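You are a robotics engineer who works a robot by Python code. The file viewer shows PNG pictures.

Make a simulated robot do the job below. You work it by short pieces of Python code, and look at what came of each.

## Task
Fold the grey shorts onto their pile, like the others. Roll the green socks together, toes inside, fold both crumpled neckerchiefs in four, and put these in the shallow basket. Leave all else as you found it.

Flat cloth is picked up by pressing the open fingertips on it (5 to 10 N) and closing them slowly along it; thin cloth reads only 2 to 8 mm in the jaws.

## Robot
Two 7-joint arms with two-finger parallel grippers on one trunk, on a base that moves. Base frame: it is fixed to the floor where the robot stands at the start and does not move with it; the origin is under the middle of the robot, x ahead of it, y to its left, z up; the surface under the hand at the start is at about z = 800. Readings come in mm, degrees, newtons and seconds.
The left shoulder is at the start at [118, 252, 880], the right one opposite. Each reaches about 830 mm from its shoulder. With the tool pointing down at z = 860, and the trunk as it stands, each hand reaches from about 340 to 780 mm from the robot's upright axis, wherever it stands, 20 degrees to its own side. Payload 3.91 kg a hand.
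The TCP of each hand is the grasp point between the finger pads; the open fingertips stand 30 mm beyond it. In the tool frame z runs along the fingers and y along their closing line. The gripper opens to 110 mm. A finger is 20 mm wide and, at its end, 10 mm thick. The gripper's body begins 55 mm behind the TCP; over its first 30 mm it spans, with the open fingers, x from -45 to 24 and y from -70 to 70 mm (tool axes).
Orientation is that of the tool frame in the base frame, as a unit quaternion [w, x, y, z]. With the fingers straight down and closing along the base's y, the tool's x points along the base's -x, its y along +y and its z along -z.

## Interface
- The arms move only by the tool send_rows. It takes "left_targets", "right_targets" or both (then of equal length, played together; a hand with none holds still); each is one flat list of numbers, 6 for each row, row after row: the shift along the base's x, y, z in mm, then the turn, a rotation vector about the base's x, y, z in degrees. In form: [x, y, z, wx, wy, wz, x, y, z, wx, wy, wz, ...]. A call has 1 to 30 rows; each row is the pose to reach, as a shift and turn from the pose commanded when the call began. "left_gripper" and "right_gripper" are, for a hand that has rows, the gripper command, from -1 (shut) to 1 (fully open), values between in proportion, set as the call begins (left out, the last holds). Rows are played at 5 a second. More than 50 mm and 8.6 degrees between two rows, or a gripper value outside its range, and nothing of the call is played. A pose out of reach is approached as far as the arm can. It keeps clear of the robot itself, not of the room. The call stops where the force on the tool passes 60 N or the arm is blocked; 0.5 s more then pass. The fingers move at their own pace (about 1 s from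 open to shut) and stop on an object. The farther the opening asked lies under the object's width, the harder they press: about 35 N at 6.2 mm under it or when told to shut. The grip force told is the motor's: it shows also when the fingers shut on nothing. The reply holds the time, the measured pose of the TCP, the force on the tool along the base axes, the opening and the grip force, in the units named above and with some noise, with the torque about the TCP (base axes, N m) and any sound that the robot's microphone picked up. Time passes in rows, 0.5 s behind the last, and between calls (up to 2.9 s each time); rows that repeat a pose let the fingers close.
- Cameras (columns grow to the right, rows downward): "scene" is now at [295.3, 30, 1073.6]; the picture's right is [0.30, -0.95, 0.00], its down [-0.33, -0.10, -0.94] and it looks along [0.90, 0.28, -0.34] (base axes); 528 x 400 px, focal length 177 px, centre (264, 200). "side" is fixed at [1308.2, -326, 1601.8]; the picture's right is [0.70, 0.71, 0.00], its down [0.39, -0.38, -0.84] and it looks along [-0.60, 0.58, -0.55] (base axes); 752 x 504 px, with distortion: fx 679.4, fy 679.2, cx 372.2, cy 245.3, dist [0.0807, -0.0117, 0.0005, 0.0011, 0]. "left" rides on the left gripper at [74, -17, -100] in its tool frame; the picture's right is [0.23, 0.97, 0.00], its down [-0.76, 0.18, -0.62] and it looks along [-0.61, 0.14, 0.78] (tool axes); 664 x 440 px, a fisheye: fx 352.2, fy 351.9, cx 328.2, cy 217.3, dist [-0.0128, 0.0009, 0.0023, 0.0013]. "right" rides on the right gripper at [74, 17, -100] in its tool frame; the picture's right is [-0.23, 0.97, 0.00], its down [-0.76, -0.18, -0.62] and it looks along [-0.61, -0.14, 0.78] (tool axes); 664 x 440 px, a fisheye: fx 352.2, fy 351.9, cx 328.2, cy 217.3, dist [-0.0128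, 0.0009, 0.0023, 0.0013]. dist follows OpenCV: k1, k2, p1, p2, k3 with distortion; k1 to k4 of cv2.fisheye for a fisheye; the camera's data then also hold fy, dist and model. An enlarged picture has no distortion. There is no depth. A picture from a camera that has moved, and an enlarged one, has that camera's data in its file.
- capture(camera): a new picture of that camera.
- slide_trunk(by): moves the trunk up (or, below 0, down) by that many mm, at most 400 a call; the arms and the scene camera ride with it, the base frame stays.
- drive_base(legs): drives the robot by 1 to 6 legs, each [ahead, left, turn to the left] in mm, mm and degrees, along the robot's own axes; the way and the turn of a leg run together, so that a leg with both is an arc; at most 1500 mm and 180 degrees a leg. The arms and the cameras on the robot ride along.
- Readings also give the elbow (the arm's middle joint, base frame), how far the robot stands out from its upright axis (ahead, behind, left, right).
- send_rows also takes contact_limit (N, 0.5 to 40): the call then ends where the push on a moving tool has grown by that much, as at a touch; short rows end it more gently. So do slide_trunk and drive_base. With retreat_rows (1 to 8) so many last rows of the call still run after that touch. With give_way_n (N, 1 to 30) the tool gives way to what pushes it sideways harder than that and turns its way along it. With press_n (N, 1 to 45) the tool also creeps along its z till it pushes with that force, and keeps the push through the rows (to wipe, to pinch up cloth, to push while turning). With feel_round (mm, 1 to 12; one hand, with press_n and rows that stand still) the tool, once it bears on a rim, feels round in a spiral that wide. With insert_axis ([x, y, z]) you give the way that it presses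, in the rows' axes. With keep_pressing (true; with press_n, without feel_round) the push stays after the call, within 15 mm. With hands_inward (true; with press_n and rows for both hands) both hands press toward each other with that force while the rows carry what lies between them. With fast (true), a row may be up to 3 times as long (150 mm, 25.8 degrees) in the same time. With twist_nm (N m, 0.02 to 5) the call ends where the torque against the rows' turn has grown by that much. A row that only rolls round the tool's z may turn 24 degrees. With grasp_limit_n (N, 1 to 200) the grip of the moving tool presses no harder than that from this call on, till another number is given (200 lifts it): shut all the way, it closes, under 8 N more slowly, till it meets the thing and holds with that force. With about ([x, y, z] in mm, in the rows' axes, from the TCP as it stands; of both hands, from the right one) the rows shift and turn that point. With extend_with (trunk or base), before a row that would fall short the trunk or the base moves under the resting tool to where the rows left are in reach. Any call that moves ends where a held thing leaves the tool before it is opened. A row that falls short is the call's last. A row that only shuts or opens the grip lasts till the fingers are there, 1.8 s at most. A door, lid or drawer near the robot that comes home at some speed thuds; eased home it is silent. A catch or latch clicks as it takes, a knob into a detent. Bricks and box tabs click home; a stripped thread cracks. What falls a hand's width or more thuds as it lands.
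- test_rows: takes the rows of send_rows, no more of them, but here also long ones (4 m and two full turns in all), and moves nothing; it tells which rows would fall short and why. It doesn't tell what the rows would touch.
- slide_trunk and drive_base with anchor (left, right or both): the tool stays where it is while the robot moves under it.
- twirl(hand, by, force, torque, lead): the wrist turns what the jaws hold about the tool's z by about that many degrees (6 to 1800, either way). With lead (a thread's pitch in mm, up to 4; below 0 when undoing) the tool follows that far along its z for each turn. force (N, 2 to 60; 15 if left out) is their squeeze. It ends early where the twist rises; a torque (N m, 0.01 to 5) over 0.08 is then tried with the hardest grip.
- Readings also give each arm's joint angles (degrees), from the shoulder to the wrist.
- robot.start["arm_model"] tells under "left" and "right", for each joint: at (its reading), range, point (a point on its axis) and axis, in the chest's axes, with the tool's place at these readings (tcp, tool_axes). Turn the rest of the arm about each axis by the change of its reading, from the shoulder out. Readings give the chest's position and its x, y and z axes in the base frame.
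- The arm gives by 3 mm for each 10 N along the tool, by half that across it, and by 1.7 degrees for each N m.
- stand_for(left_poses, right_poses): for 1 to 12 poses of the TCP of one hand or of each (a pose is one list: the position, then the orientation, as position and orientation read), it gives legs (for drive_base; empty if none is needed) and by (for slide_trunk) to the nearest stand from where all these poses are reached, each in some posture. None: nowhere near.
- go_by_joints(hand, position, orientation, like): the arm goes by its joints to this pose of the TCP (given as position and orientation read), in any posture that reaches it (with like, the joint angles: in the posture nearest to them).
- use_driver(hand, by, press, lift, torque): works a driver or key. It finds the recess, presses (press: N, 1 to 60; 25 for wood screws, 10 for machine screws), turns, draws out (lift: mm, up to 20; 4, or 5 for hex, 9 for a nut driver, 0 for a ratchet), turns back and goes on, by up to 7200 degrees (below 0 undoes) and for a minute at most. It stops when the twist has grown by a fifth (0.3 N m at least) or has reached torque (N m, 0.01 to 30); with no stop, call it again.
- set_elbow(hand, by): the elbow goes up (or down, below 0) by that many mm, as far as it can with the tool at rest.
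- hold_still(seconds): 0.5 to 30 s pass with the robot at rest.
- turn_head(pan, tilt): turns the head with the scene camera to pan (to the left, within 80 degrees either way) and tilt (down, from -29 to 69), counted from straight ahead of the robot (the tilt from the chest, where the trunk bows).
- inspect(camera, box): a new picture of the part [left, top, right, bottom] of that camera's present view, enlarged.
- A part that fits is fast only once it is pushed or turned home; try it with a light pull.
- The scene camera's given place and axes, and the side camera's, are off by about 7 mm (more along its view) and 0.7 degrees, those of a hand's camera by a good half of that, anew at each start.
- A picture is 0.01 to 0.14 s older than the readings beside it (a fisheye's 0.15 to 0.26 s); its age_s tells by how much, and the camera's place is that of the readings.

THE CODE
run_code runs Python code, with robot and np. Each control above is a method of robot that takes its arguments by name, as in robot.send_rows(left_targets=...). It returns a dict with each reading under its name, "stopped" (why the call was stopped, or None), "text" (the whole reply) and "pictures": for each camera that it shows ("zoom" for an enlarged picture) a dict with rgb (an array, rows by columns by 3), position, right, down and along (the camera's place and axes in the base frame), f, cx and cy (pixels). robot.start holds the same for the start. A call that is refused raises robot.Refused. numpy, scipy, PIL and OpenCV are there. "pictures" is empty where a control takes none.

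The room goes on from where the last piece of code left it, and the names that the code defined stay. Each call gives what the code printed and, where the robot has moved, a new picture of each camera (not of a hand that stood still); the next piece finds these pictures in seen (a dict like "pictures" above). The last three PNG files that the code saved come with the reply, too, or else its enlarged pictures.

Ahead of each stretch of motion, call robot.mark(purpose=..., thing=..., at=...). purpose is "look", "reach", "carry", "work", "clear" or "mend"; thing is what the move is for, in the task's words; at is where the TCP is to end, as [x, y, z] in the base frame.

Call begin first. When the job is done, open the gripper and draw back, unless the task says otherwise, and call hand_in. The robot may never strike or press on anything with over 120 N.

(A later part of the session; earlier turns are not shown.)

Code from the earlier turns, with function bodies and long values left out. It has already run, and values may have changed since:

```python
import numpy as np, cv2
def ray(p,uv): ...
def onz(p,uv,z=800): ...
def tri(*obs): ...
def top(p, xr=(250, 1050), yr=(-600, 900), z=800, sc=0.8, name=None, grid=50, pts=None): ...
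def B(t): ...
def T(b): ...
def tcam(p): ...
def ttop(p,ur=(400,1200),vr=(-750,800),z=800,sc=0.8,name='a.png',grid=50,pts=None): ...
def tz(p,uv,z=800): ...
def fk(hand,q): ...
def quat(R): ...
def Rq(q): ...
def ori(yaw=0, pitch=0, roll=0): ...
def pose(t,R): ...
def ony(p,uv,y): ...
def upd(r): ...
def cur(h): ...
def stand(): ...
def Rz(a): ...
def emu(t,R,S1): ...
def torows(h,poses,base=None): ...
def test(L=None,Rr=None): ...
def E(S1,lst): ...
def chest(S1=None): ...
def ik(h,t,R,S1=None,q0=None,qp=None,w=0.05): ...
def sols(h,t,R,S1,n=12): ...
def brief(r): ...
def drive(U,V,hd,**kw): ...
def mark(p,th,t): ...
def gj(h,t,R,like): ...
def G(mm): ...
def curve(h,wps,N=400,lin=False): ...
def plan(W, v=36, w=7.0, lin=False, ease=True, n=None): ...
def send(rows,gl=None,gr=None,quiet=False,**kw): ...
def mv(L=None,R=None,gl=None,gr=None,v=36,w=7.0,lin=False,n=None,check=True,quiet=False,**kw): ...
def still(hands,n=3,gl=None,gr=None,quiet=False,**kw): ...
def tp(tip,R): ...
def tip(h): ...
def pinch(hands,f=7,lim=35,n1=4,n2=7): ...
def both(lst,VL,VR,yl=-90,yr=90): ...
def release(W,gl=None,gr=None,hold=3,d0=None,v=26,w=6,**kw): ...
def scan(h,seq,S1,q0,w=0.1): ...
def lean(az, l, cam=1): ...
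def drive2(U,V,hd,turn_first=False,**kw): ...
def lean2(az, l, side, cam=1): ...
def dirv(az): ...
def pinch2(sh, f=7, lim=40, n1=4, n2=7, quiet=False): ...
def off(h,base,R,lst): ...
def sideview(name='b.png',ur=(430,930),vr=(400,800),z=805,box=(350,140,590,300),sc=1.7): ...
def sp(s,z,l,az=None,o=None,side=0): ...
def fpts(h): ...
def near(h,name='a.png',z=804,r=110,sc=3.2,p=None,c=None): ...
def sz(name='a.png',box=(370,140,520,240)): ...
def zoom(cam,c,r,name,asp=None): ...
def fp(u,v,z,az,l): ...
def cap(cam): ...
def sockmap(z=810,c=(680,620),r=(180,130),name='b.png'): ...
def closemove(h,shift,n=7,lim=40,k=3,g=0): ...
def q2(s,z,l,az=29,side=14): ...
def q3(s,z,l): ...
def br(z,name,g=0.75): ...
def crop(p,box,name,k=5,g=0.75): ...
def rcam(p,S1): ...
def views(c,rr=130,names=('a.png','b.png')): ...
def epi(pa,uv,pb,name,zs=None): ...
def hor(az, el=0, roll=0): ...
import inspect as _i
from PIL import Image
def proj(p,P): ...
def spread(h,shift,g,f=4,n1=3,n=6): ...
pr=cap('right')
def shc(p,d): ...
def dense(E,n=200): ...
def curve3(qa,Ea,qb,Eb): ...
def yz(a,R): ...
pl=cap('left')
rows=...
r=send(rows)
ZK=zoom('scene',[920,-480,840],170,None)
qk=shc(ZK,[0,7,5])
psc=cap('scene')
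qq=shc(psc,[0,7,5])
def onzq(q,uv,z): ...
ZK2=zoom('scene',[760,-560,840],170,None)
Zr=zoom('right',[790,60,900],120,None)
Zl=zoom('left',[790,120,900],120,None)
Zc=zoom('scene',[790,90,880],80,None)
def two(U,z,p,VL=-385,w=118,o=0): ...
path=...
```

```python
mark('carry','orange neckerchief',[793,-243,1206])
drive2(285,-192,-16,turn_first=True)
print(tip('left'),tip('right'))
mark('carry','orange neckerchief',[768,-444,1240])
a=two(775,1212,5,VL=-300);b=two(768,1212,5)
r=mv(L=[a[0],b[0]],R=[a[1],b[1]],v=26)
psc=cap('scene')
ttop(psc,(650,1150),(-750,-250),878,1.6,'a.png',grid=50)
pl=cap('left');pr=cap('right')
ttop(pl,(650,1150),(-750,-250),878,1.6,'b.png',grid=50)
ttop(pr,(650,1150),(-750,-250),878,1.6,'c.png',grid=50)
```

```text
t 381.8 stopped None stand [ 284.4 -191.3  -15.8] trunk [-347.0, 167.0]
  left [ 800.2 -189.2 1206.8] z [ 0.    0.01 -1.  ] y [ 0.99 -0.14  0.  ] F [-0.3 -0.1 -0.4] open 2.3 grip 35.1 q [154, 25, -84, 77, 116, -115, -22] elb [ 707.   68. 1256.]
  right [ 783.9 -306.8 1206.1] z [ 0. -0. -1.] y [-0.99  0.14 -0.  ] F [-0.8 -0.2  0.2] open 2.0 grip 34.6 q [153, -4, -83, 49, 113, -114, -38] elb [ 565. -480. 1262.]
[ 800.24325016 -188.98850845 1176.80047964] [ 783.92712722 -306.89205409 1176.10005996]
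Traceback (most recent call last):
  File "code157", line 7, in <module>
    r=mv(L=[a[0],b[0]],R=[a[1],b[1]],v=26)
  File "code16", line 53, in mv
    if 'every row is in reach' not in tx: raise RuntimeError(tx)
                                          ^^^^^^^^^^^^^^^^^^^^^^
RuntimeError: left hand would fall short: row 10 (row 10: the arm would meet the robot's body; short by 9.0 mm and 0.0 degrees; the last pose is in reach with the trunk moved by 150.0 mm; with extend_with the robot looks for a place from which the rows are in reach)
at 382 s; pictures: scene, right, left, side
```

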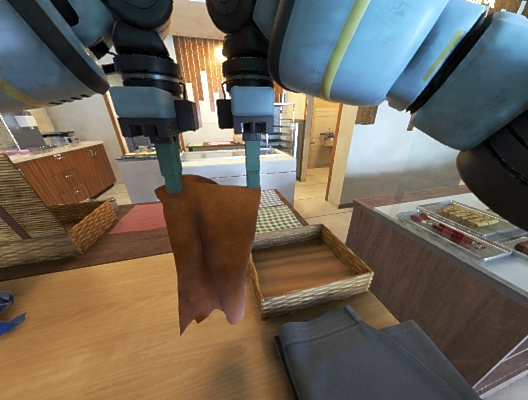

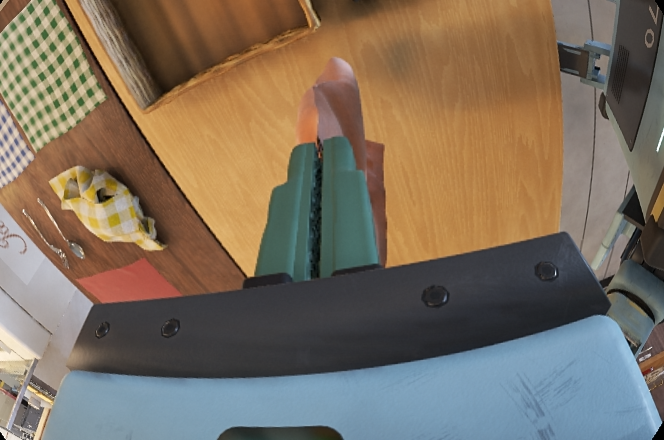

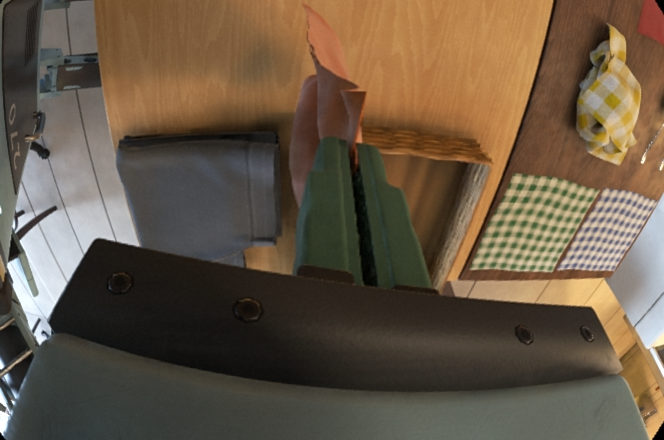

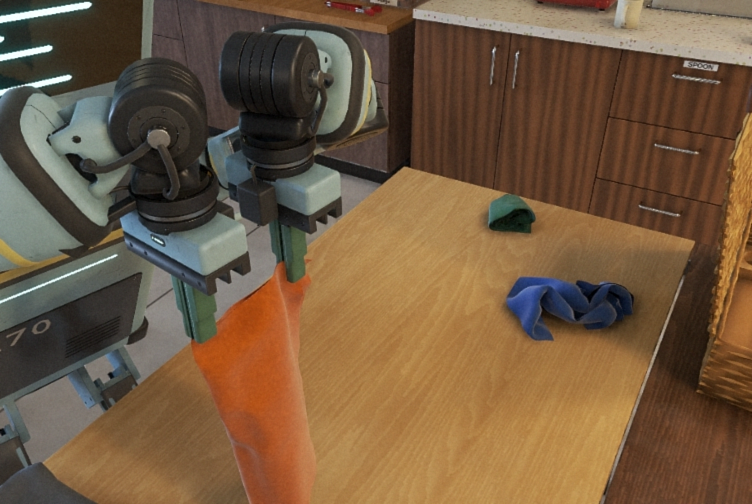

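```python
psc=cap('scene');pl=cap('left');pr=cap('right')
a=ttop(psc,(700,1120),(-720,-280),878,1.2,'a.png',grid=50)
b=ttop(pl,(700,1120),(-720,-280),878,1.2,'b.png',grid=50)
c=ttop(pr,(700,1120),(-720,-280),878,1.2,'c.png',grid=50)
Image.fromarray(np.hstack([np.array(Image.open(n)) for n in ('a.png','b.png','c.png')])).save('a.png')
for U,z,p in [(778,1200,2),(775,1190,2),(785,1205,3),(770,1185,0)]:
    a=two(780,z,p,VL=-290);b=two(U,z,p)
    rows=plan({'left':[a[0],b[0]],'right':[a[1],b[1]]},26,7)
    print(U,z,p,test(rows['left'],rows['right'])[:150])
```

```text
778 1200 2 left hand would fall short: row 9, 10 (row 9: the arm would meet the robot's body; short by 6.0 mm and 0.0 degrees; the last pose is in reach with the
775 1190 2 left hand would fall short: row 10 (row 10: the arm would meet the robot's body; short by 6.0 mm and 0.0 degrees; the last pose is in reach with the t
785 1205 3 left hand would fall short: row 9, 10 (row 9: the arm would meet the robot's body; short by 9.0 mm and 0.0 degrees; the last pose is in reach with the
770 1185 0 left hand would fall short: row 10 (row 10: the arm would meet the robot's body; short by 6.0 mm and 0.0 degrees; the last pose is in reach with the t
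at 383 s; pictures: scene, side, b.png, c.png, a.png
```

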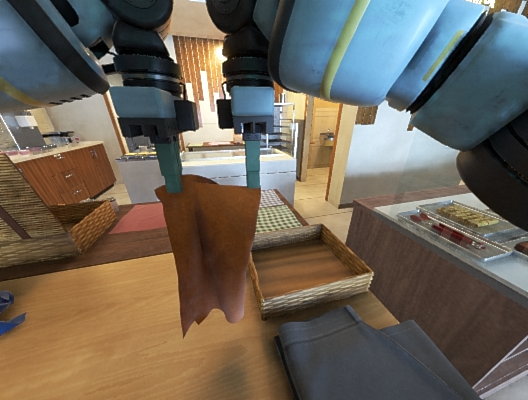

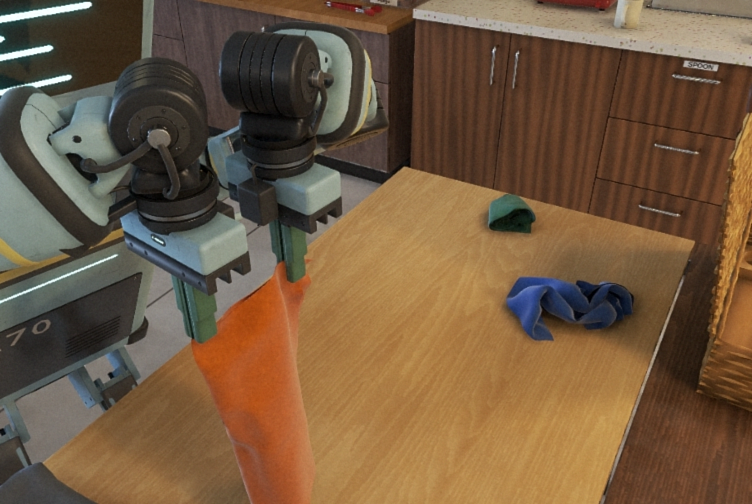

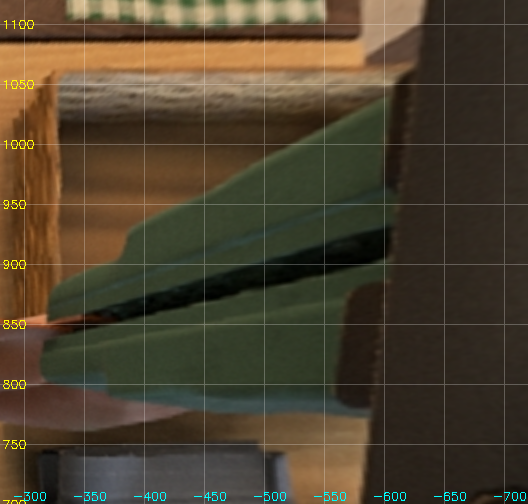

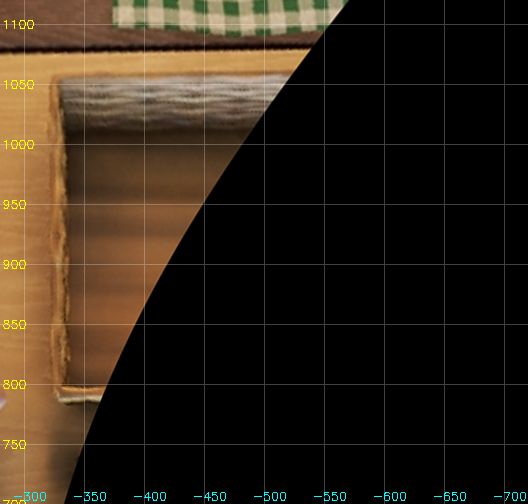

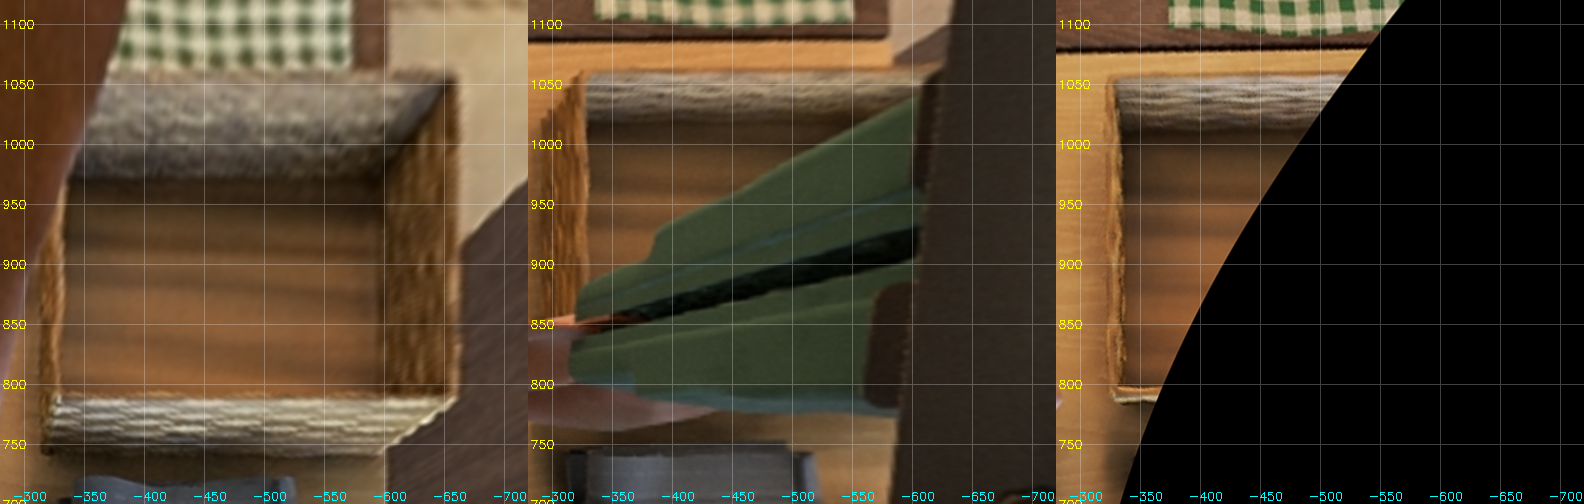

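```python
S1=np.array([295,-235,-27.])
path=[(772,1210,3),(830,1175,15),(890,1105,30),(945,1030,42),(1000,995,48),(1035,985,52),(975,975,40),(890,915,20),(835,840,6),(826,822,4)]
Ls=E(S1,[two(*q,VL=-380)[0] for q in path]);Rs=E(S1,[two(*q,VL=-380)[1] for q in path])
rows=plan({'left':Ls,'right':Rs},36,7);m=len(rows['left']);ix=np.unique(np.linspace(0,m-1,30).round().astype(int))
tx=test([rows['left'][i] for i in ix],[rows['right'][i] for i in ix]);print(tx[:400])
if 'every row' in tx:
    mark('carry','orange neckerchief',[772,-440,1240])
    r=mv(L=Ls[:1],R=Rs[:1],v=20,quiet=True)
    drive2(*S1)
    print(tip('left'),tip('right'))
```

```text
every row is in reach
t 386.0 stopped None stand [ 293.3 -235.8  -27.5] trunk [-347.0, 168.0]
  left [ 770.6 -379.8 1240.5] z [ 0.05  0.   -1.  ] y [ 1.   -0.    0.05] F [-0.7  0.3 -0.3] open 2.3 grip 34.8 q [158, 16, -85, 69, 118, -115, -2] elb [ 733. -109. 1285.]
  right [ 770.3 -497.5 1239.5] z [ 0.05  0.   -1.  ] y [-1.    0.   -0.05] F [-0.6 -0.  -0.1] open 2.0 grip 35.1 q [156, -3, -85, 40, 111, -115, -68] elb [ 504. -575. 1275.]
[ 772.14719881 -379.77309598 1210.54186848] [ 771.82721086 -497.46539754 1209.5399588 ]
at 386 s; pictures: scene, right, left, side
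```

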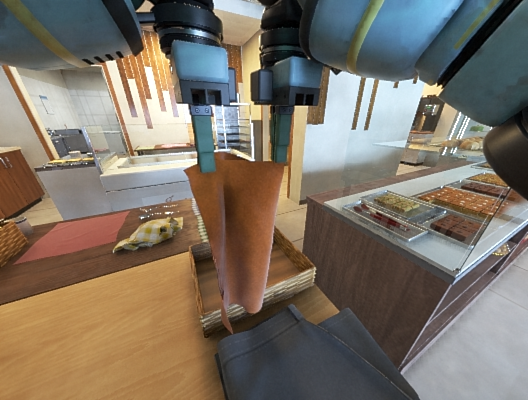

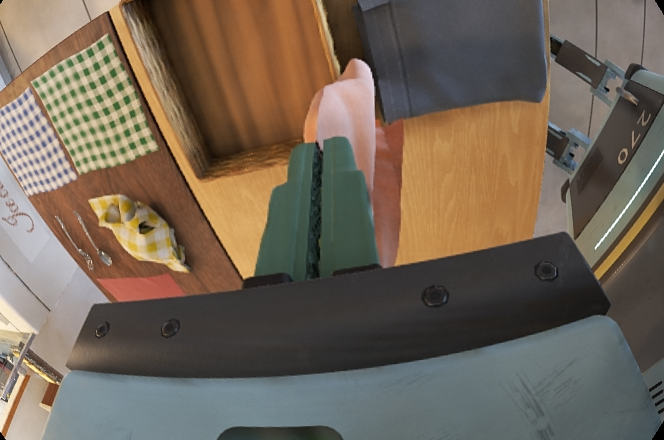

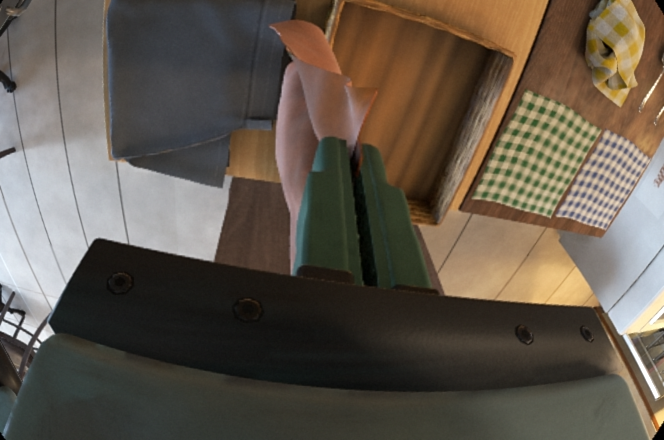

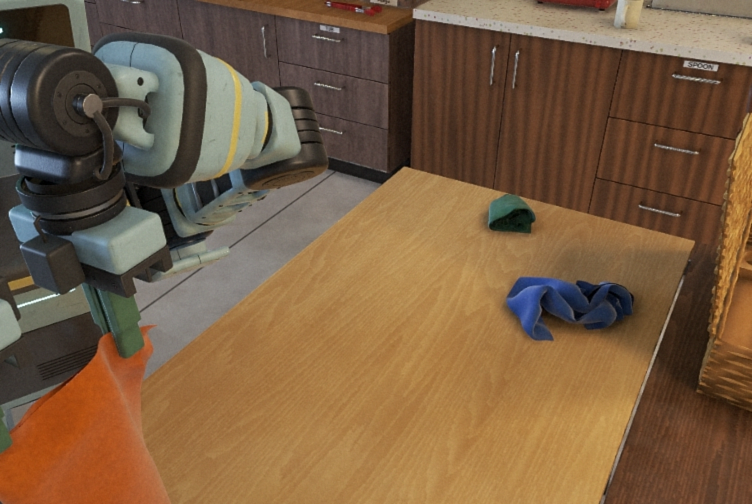

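```python
def go2(path,v=24,VL=-380,w=118,**kw):
    return mv(L=[two(*q,VL=VL,w=w)[0] for q in path],R=[two(*q,VL=VL,w=w)[1] for q in path],v=v,**kw)
mark('carry','orange neckerchief',[930,-440,1045])
r=go2([(762,1178,0),(800,1140,8),(870,1085,26),(945,1020,42)],v=22)
Zc=zoom('scene',[870,-440,900],150,None); br(Zc,'a.png',0.7);Image.open('a.png').resize((1056,800),Image.BICUBIC).save('a.png')
```

```text
t 389.3 stopped None stand [ 293.3 -235.8  -27.5] trunk [-347.0, 168.0]
  left [ 924.7 -380.8 1041.8] z [ 0.67 -0.   -0.74] y [0.74 0.   0.67] F [-0.8 -0.3 -0.7] open 2.3 grip 35.2 q [145, 25, -105, 95, 70, -87, 6] elb [ 784.  -72. 1204.]
  right [ 924.5 -499.  1042.6] z [ 0.67  0.   -0.75] y [-0.75  0.   -0.67] F [-0.8  0.9  0.2] open 2.0 grip 35.1 q [135, 7, -94, 68, 78, -59, -49] elb [ 528. -649. 1162.]
  >> left joints allow a turn about the tool's z of: [180.0, -180.0]
  >> right joints allow a turn about the tool's z of: [250.0, -120.0]
at 389 s; pictures: scene, right, left, side, a.png
```

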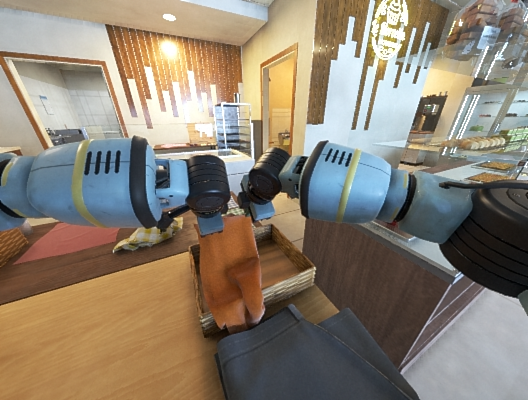

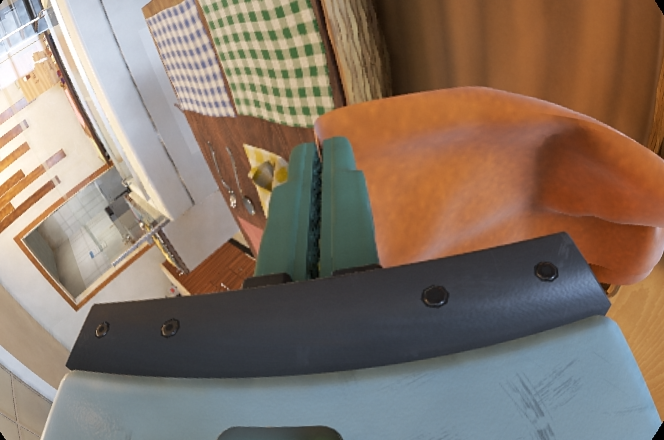

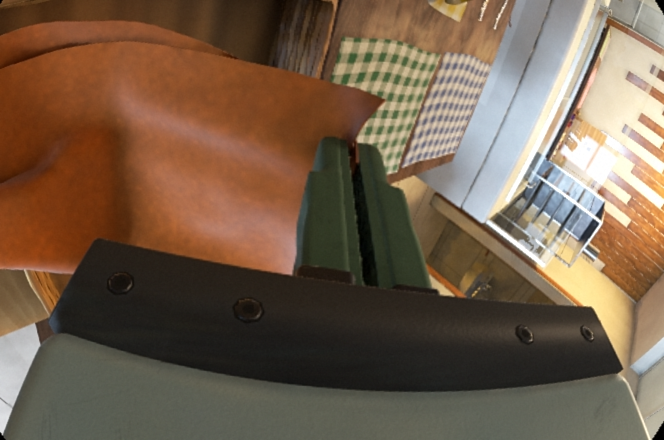

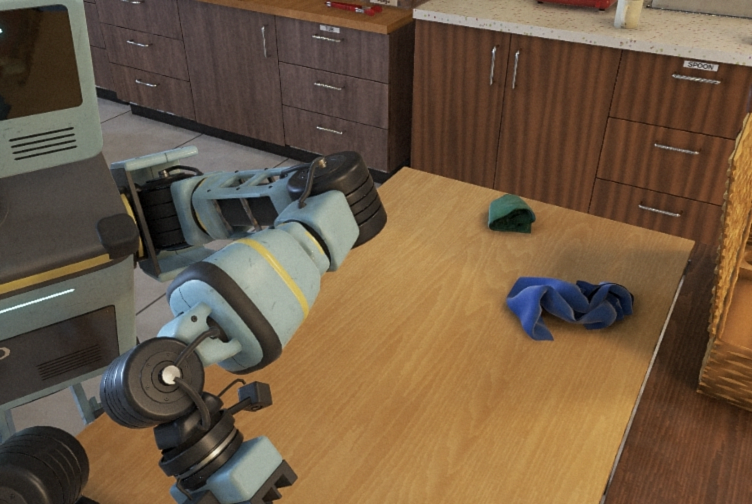

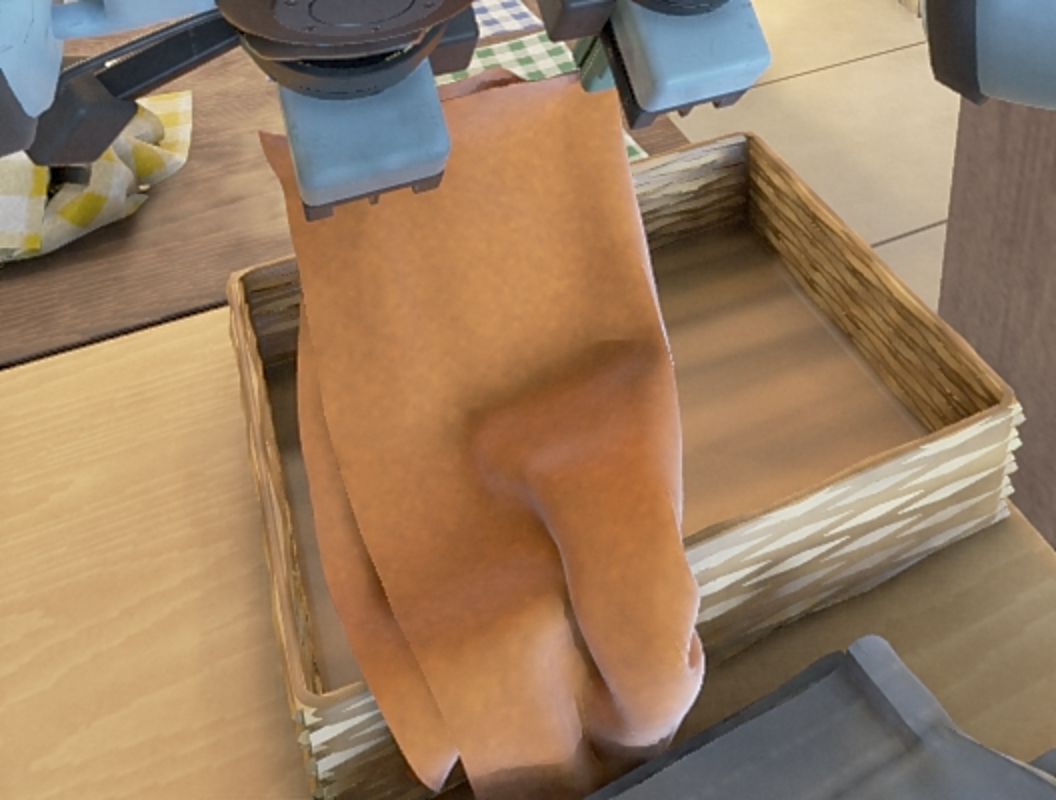

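```python
r=go2([(1000,1008,48),(1045,1005,54)],v=16)
Zc=zoom('scene',[890,-440,860],130,None); br(Zc,'a.png',0.7);Image.open('a.png').resize((1056,800),Image.BICUBIC).save('a.png')
```

```text
t 391.7 stopped None stand [ 293.3 -235.8  -27.5] trunk [-347.0, 168.0]
  left [1021.5 -379.2 1023. ] z [ 0.81 -0.   -0.59] y [ 0.59 -0.    0.81] F [-0.4 -0.5 -0.8] open 2.3 grip 35.2 q [140, 24, -111, 83, 54, -77, 3] elb [ 792.  -84. 1178.]
  right [1020.9 -497.2 1022.4] z [ 0.81 -0.01 -0.59] y [-0.59 -0.   -0.81] F [-1.   1.3  0.2] open 2.0 grip 35.1 q [127, -9, -92, 38, 73, -43, -61] elb [ 567. -569. 1116.]
  >> left joints allow a turn about the tool's z of: [180.0, -240.0]
  >> right joints allow a turn about the tool's z of: [240.0, -110.0]
at 392 s; pictures: scene, right, left, side, a.png
```

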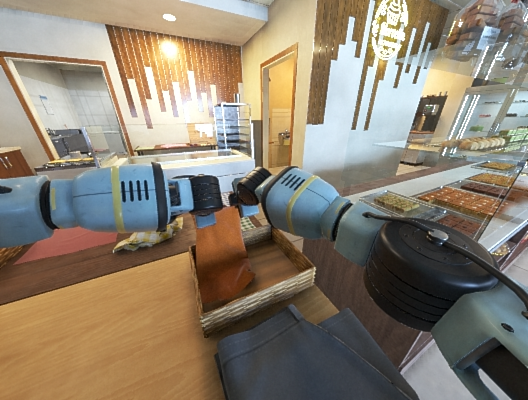

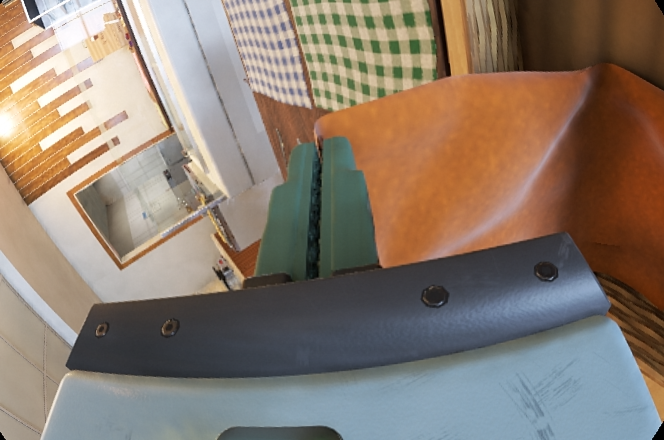

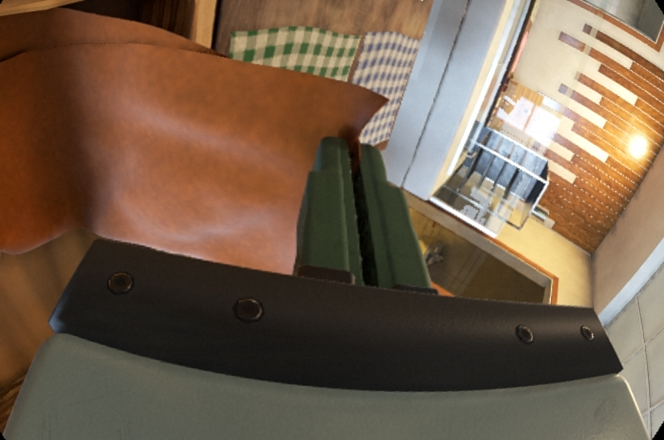

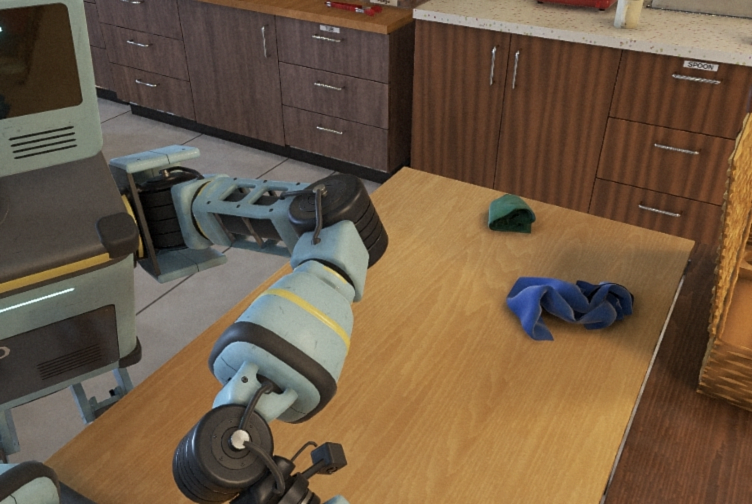

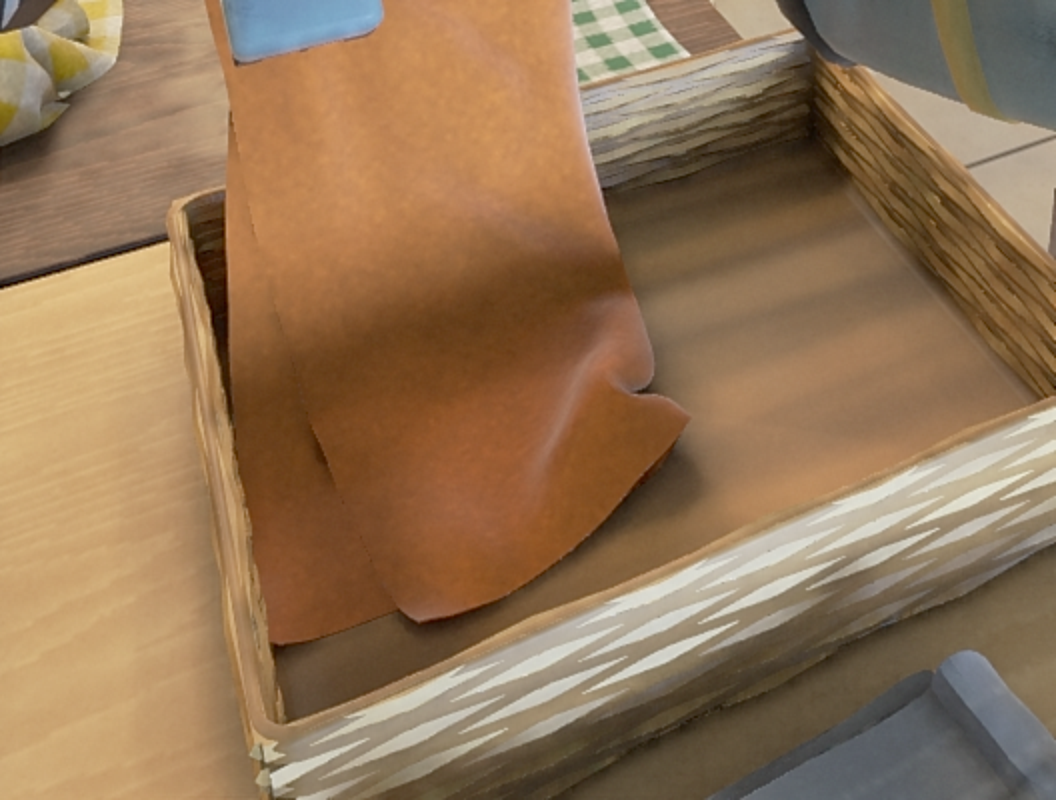

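```python
top(shc(Zc,[0,0,0]),(780,1080),(-680,-300),808,2.2,'a.png',grid=20)
Zr=zoom('right',[940,-480,820],130,None);Zl=zoom('left',[940,-380,820],130,None)
br(Zr,'b.png',0.7);br(Zl,'c.png',0.7)
```

```text
at 392 s; pictures: a.png, b.png, c.png
```

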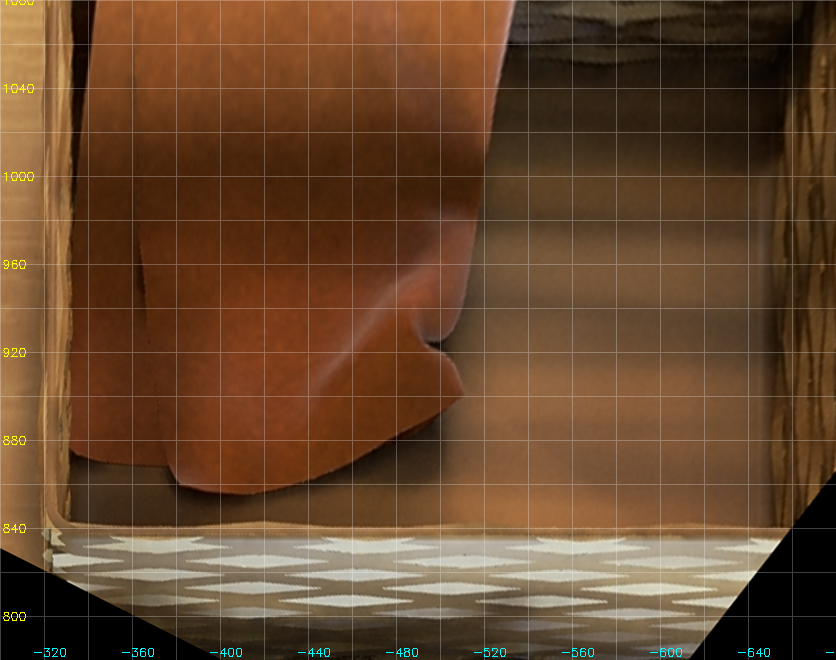

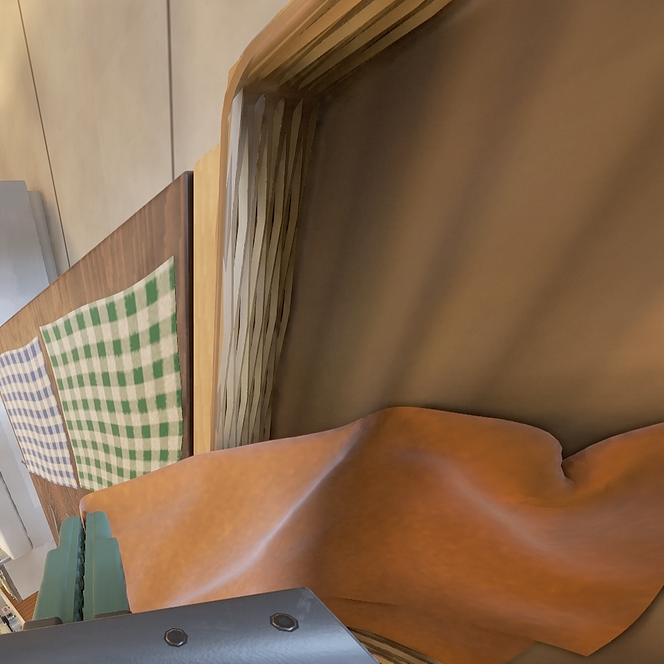

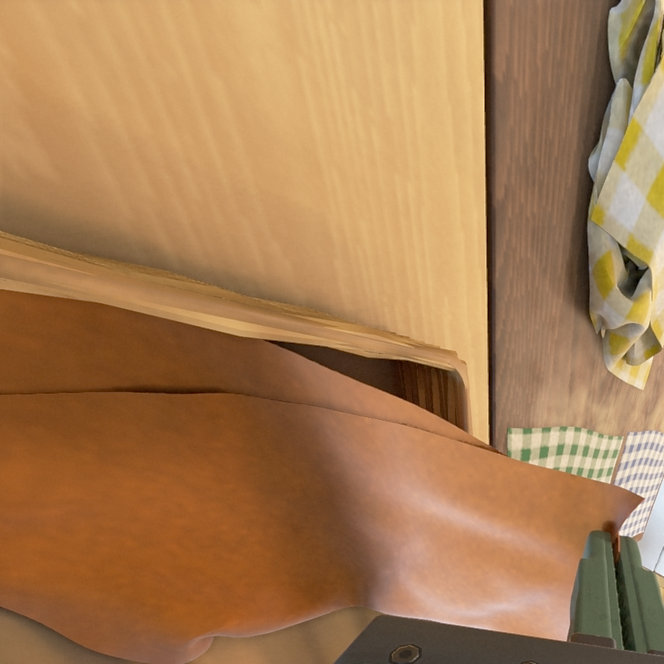

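```python
mark('mend','orange neckerchief',[1021,-362,1023])
Zl=zoom('left',tip('left'),45,None); a0=(255*(Zl['rgb']/255.)**0.6).astype(np.uint8)
t,R=cur('left')
r=send({'left':[(t,R)]*2+[(t+[0,k,0],R) for k in (2,4,6,8,10,10)]},gl=0,grasp_limit_n=2)
Zl=zoom('left',tip('left'),45,None); a1=(255*(Zl['rgb']/255.)**0.6).astype(np.uint8)
Image.fromarray(np.hstack([a0,a1])).save('a.png')
Zr=zoom('right',tip('right'),35,None);br(Zr,'b.png',0.7)
```

```text
t 393.6 stopped None stand [ 293.3 -235.8  -27.5] trunk [-347.0, 168.0]
  left [1020.9 -371.4 1023.4] z [ 0.81 -0.   -0.59] y [ 0.59 -0.    0.81] F [-0.2 -4.4 -1.4] open 2.6 grip 4.7 q [141, 26, -111, 85, 54, -77, 3] elb [ 793.  -74. 1179.]
  right [1020.5 -495.4 1022.8] z [ 0.81  0.   -0.59] y [-0.59  0.   -0.81] F [-1.3  4.6  0.5] open 2.0 grip 34.8 q [127, -9, -92, 38, 73, -43, -61] elb [ 567. -569. 1116.]
  >> left joints allow a turn about the tool's z of: [180.0, -240.0]
at 394 s; pictures: scene, left, side, a.png, b.png
```

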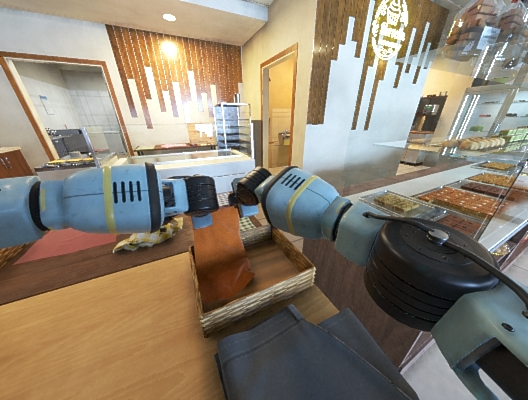

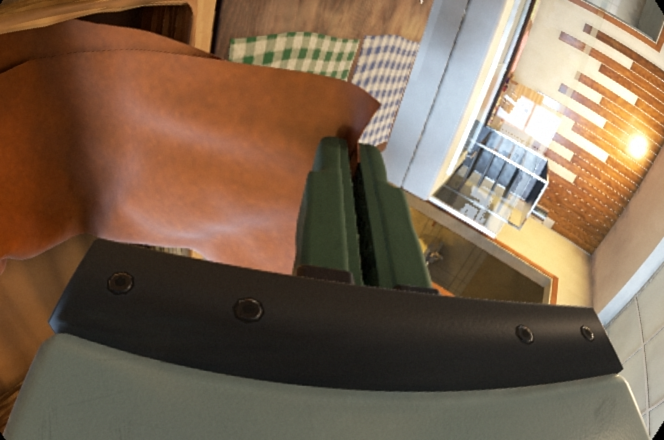

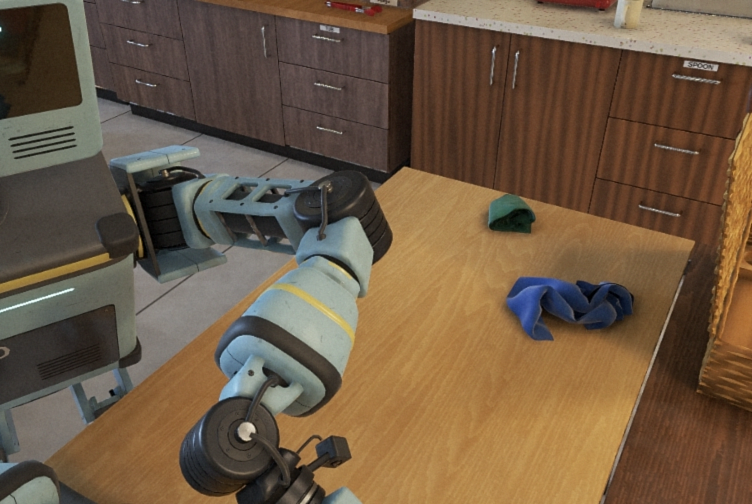

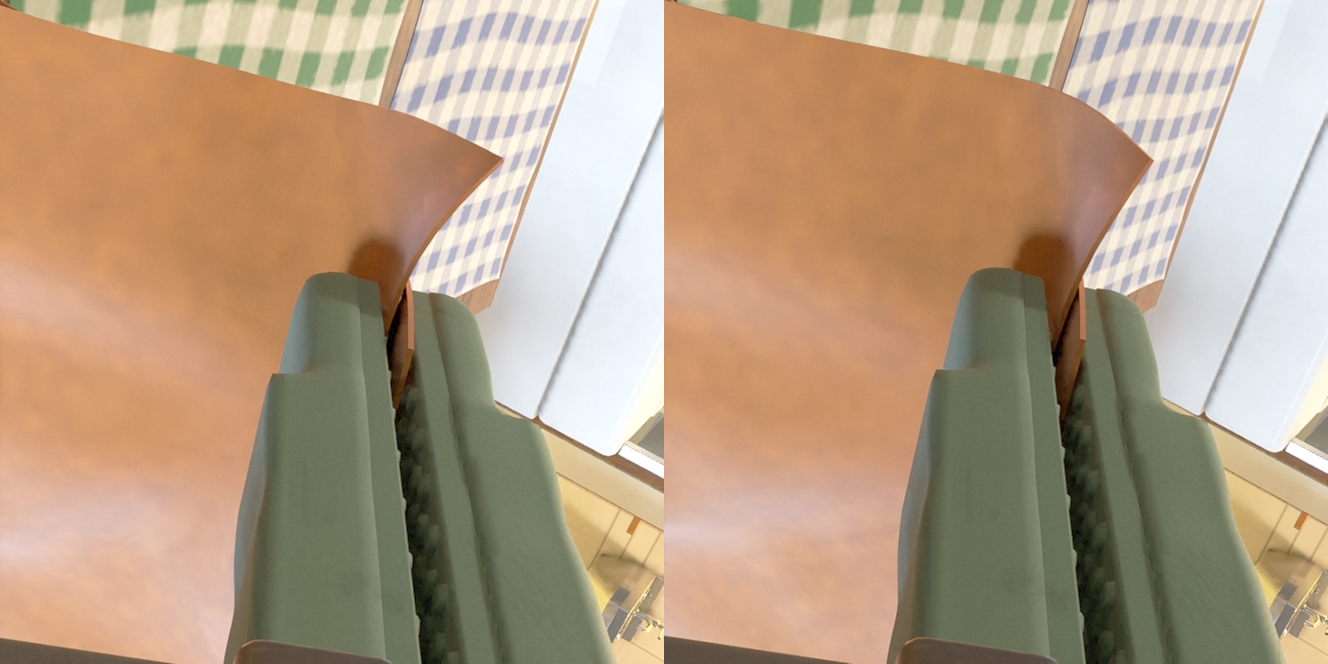

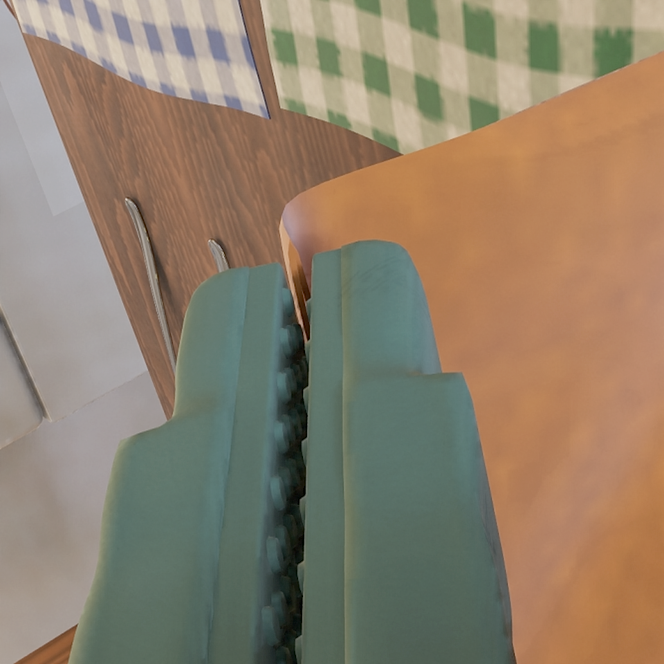

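```python
t,R=cur('left')
r=send({'left':[(t+[0,-k,0],R) for k in (4,8,9)]},gl=0,grasp_limit_n=200,quiet=True)
def two2(U,z,p,dz,VL=-385,w=118):
    a=np.degrees(np.arctan2(dz,w));ww=np.sqrt(max(w*w-dz*dz,1))
    return tp([U,VL,z+dz/2],ori(-90,p,a*0.5)),tp([U,VL-ww,z-dz/2],ori(90,p,a*0.5))
def go3(path,v=24,VL=-385,w=116,**kw):
    return mv(L=[two2(*q,VL=VL,w=w)[0] for q in path],R=[two2(*q,VL=VL,w=w)[1] for q in path],v=v,**kw)
mark('mend','orange neckerchief',[860,-440,1195])
r=go3([(1000,1060,42,8),(925,1125,24,22),(862,1168,10,34)],v=24,VL=-395)
Zc=zoom('scene',[865,-440,960],170,None); br(Zc,'a.png',0.7);Image.open('a.png').resize((1056,800),Image.BICUBIC).save('a.png')
Zr=zoom('right',[865,-480,880],120,None);Zl=zoom('left',[865,-390,880],120,None)
Image.fromarray(np.hstack([(255*(z['rgb']/255.)**0.7).astype(np.uint8) for z in (Zr,Zl)])).save('b.png')
```

```text
Traceback (most recent call last):
  File "code164", line 10, in <module>
    r=go3([(1000,1060,42,8),(925,1125,24,22),(862,1168,10,34)],v=24,VL=-395)
  File "code164", line 8, in go3
    return mv(L=[two2(*q,VL=VL,w=w)[0] for q in path],R=[two2(*q,VL=VL,w=w)[1] for q in path],v=v,**kw)
  File "code16", line 53, in mv
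    if 'every row is in reach' not in tx: raise RuntimeError(tx)
                                          ^^^^^^^^^^^^^^^^^^^^^^
RuntimeError: right hand would fall short: row 10, 11, 12, 13 (row 10: the arm would meet the robot's body; short by 20.0 mm and 4.0 degrees; the last pose is in reach with the trunk moved by 50.0 mm; with extend_with the robot looks for a place from which the rows are in reach)
at 395 s; pictures: scene, left, side
```

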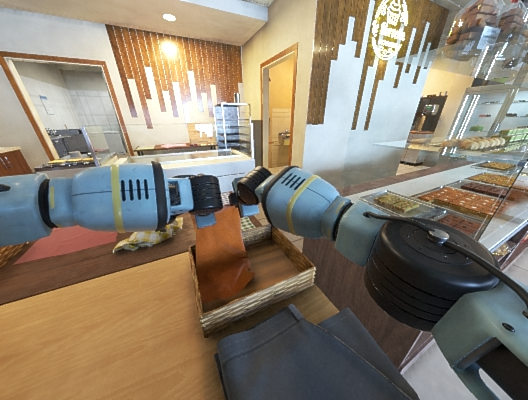

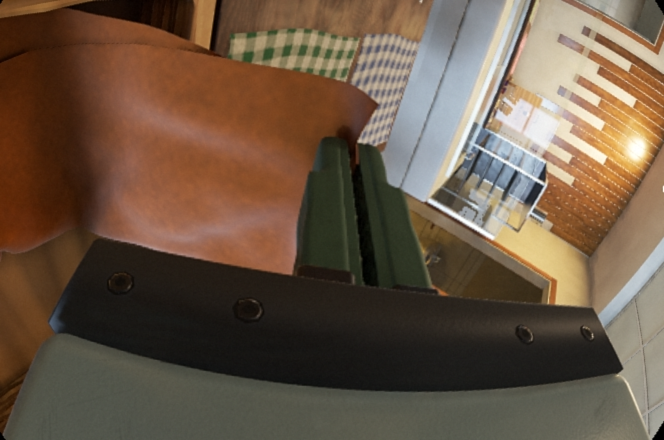

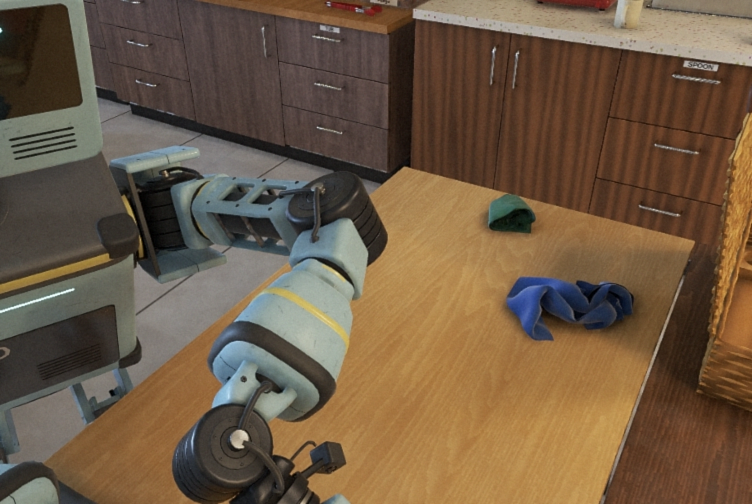

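```python
def two2(U,z,p,dz,VL=-385,w=118,ro=5,lo=0):
    ww=np.sqrt(max(w*w-dz*dz,1))
    return tp([U,VL,z+dz/2],ori(-90,p,-lo)),tp([U,VL-ww,z-dz/2],ori(90,p,ro))
ok=None
for ro,lo,dz in [(4,0,30),(8,0,30),(8,3,30),(12,0,30),(8,5,20)]:
    P=[(1000,1060,42,dz/4),(925,1125,24,dz*.65),(862,1165,10,dz)]
    W={'left':[two2(*q,VL=-395,w=116,ro=ro,lo=lo)[0] for q in P],'right':[two2(*q,VL=-395,w=116,ro=ro,lo=lo)[1] for q in P]}
    rows=plan(W,24,7);tx=test(rows['left'],rows['right']);print(ro,lo,dz,tx[:160])
    if 'every row' in tx: ok=rows;break
if ok:
    r=send(ok)
    Zc=zoom('scene',[865,-440,960],170,None); br(Zc,'a.png',0.7);Image.open('a.png').resize((1056,800),Image.BICUBIC).save('a.png')
    Zr=zoom('right',[865,-480,880],120,None);Zl=zoom('left',[865,-390,880],120,None)
    Image.fromarray(np.hstack([(255*(z['rgb']/255.)**0.7).astype(np.uint8) for z in (Zr,Zl)])).save('b.png')
```

```text
4 0 30 right hand would fall short: row 9, 10, 11, 12, 13 (row 9: the arm would meet the robot's body; short by 6.0 mm and 1.0 degrees; the last pose is in reach with 
8 0 30 right hand would fall short: row 10, 11, 12, 13 (row 10: the arm would meet the robot's body; short by 16.0 mm and 3.0 degrees; the last pose is in reach with t
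8 3 30 right hand would fall short: row 10, 11, 12, 13 (row 10: the arm would meet the robot's body; short by 16.0 mm and 3.0 degrees; the last pose is in reach with t
12 0 30 right hand would fall short: row 10, 11, 12, 13 (row 10: the arm would meet the robot's body; short by 8.0 mm and 2.0 degrees; the last pose is in reach with th
8 5 20 right hand would fall short: row 9, 10, 11, 12 (row 9: the arm would meet the robot's body; short by 20.0 mm and 4.0 degrees; the last pose is in reach with the
at 395 s; pictures: scene, side
```

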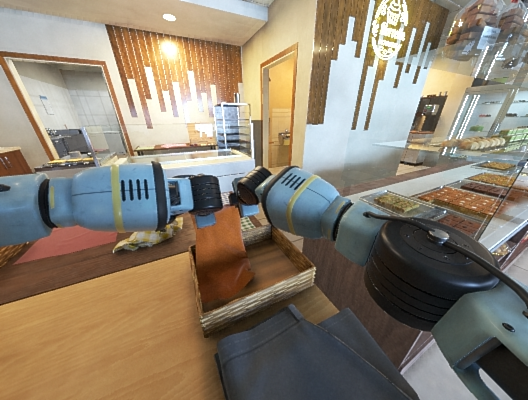

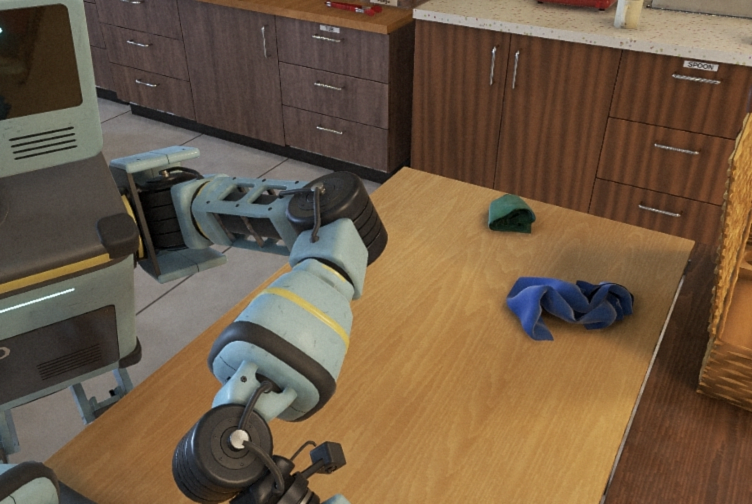

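```python
ok=None
for pp in (24,30,36):
    ro,lo,dz=6,0,30
    P=[(1000,1060,pp+24,dz/4),(925,1125,pp+12,dz*.65),(862,1162,pp,dz)]
    W={'left':[two2(*q,VL=-395,w=116,ro=ro,lo=lo)[0] for q in P],'right':[two2(*q,VL=-395,w=116,ro=ro,lo=lo)[1] for q in P]}
    rows=plan(W,24,7);tx=test(rows['left'],rows['right']);print(pp,tx[:160])
    if 'every row' in tx: ok=rows;break
if ok:
    r=send(ok)
    Zc=zoom('scene',[865,-440,960],170,None); br(Zc,'a.png',0.7);Image.open('a.png').resize((1056,800),Image.BICUBIC).save('a.png')
    Zr=zoom('right',[865,-480,880],120,None);Zl=zoom('left',[865,-390,880],120,None)
    br(Zl,'b.png',0.7)
```

```text
24 every row is in reach
t 397.9 stopped None stand [ 293.3 -235.8  -27.5] trunk [-347.0, 168.0]
  left [ 849.6 -394.7 1204.2] z [ 0.41 -0.   -0.91] y [ 0.91 -0.01  0.41] F [-0.5  0.  -0.7] open 2.3 grip 35.7 q [157, 17, -92, 75, 96, -105, -8] elb [ 742. -106. 1274.]
  right [ 850.2 -509.2 1174. ] z [ 0.41  0.09 -0.91] y [-0.91  0.04 -0.41] F [-0.8  0.6  0.3] open 2.0 grip 35.5 q [146, 6, -83, 57, 100, -87, -62] elb [ 509. -636. 1228.]
  >> left joints allow a turn about the tool's z of: [160.0, -140.0]
  >> right joints allow a turn about the tool's z of: [240.0, -110.0]
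at 399 s; pictures: scene, right, left, side, a.png, b.png
```

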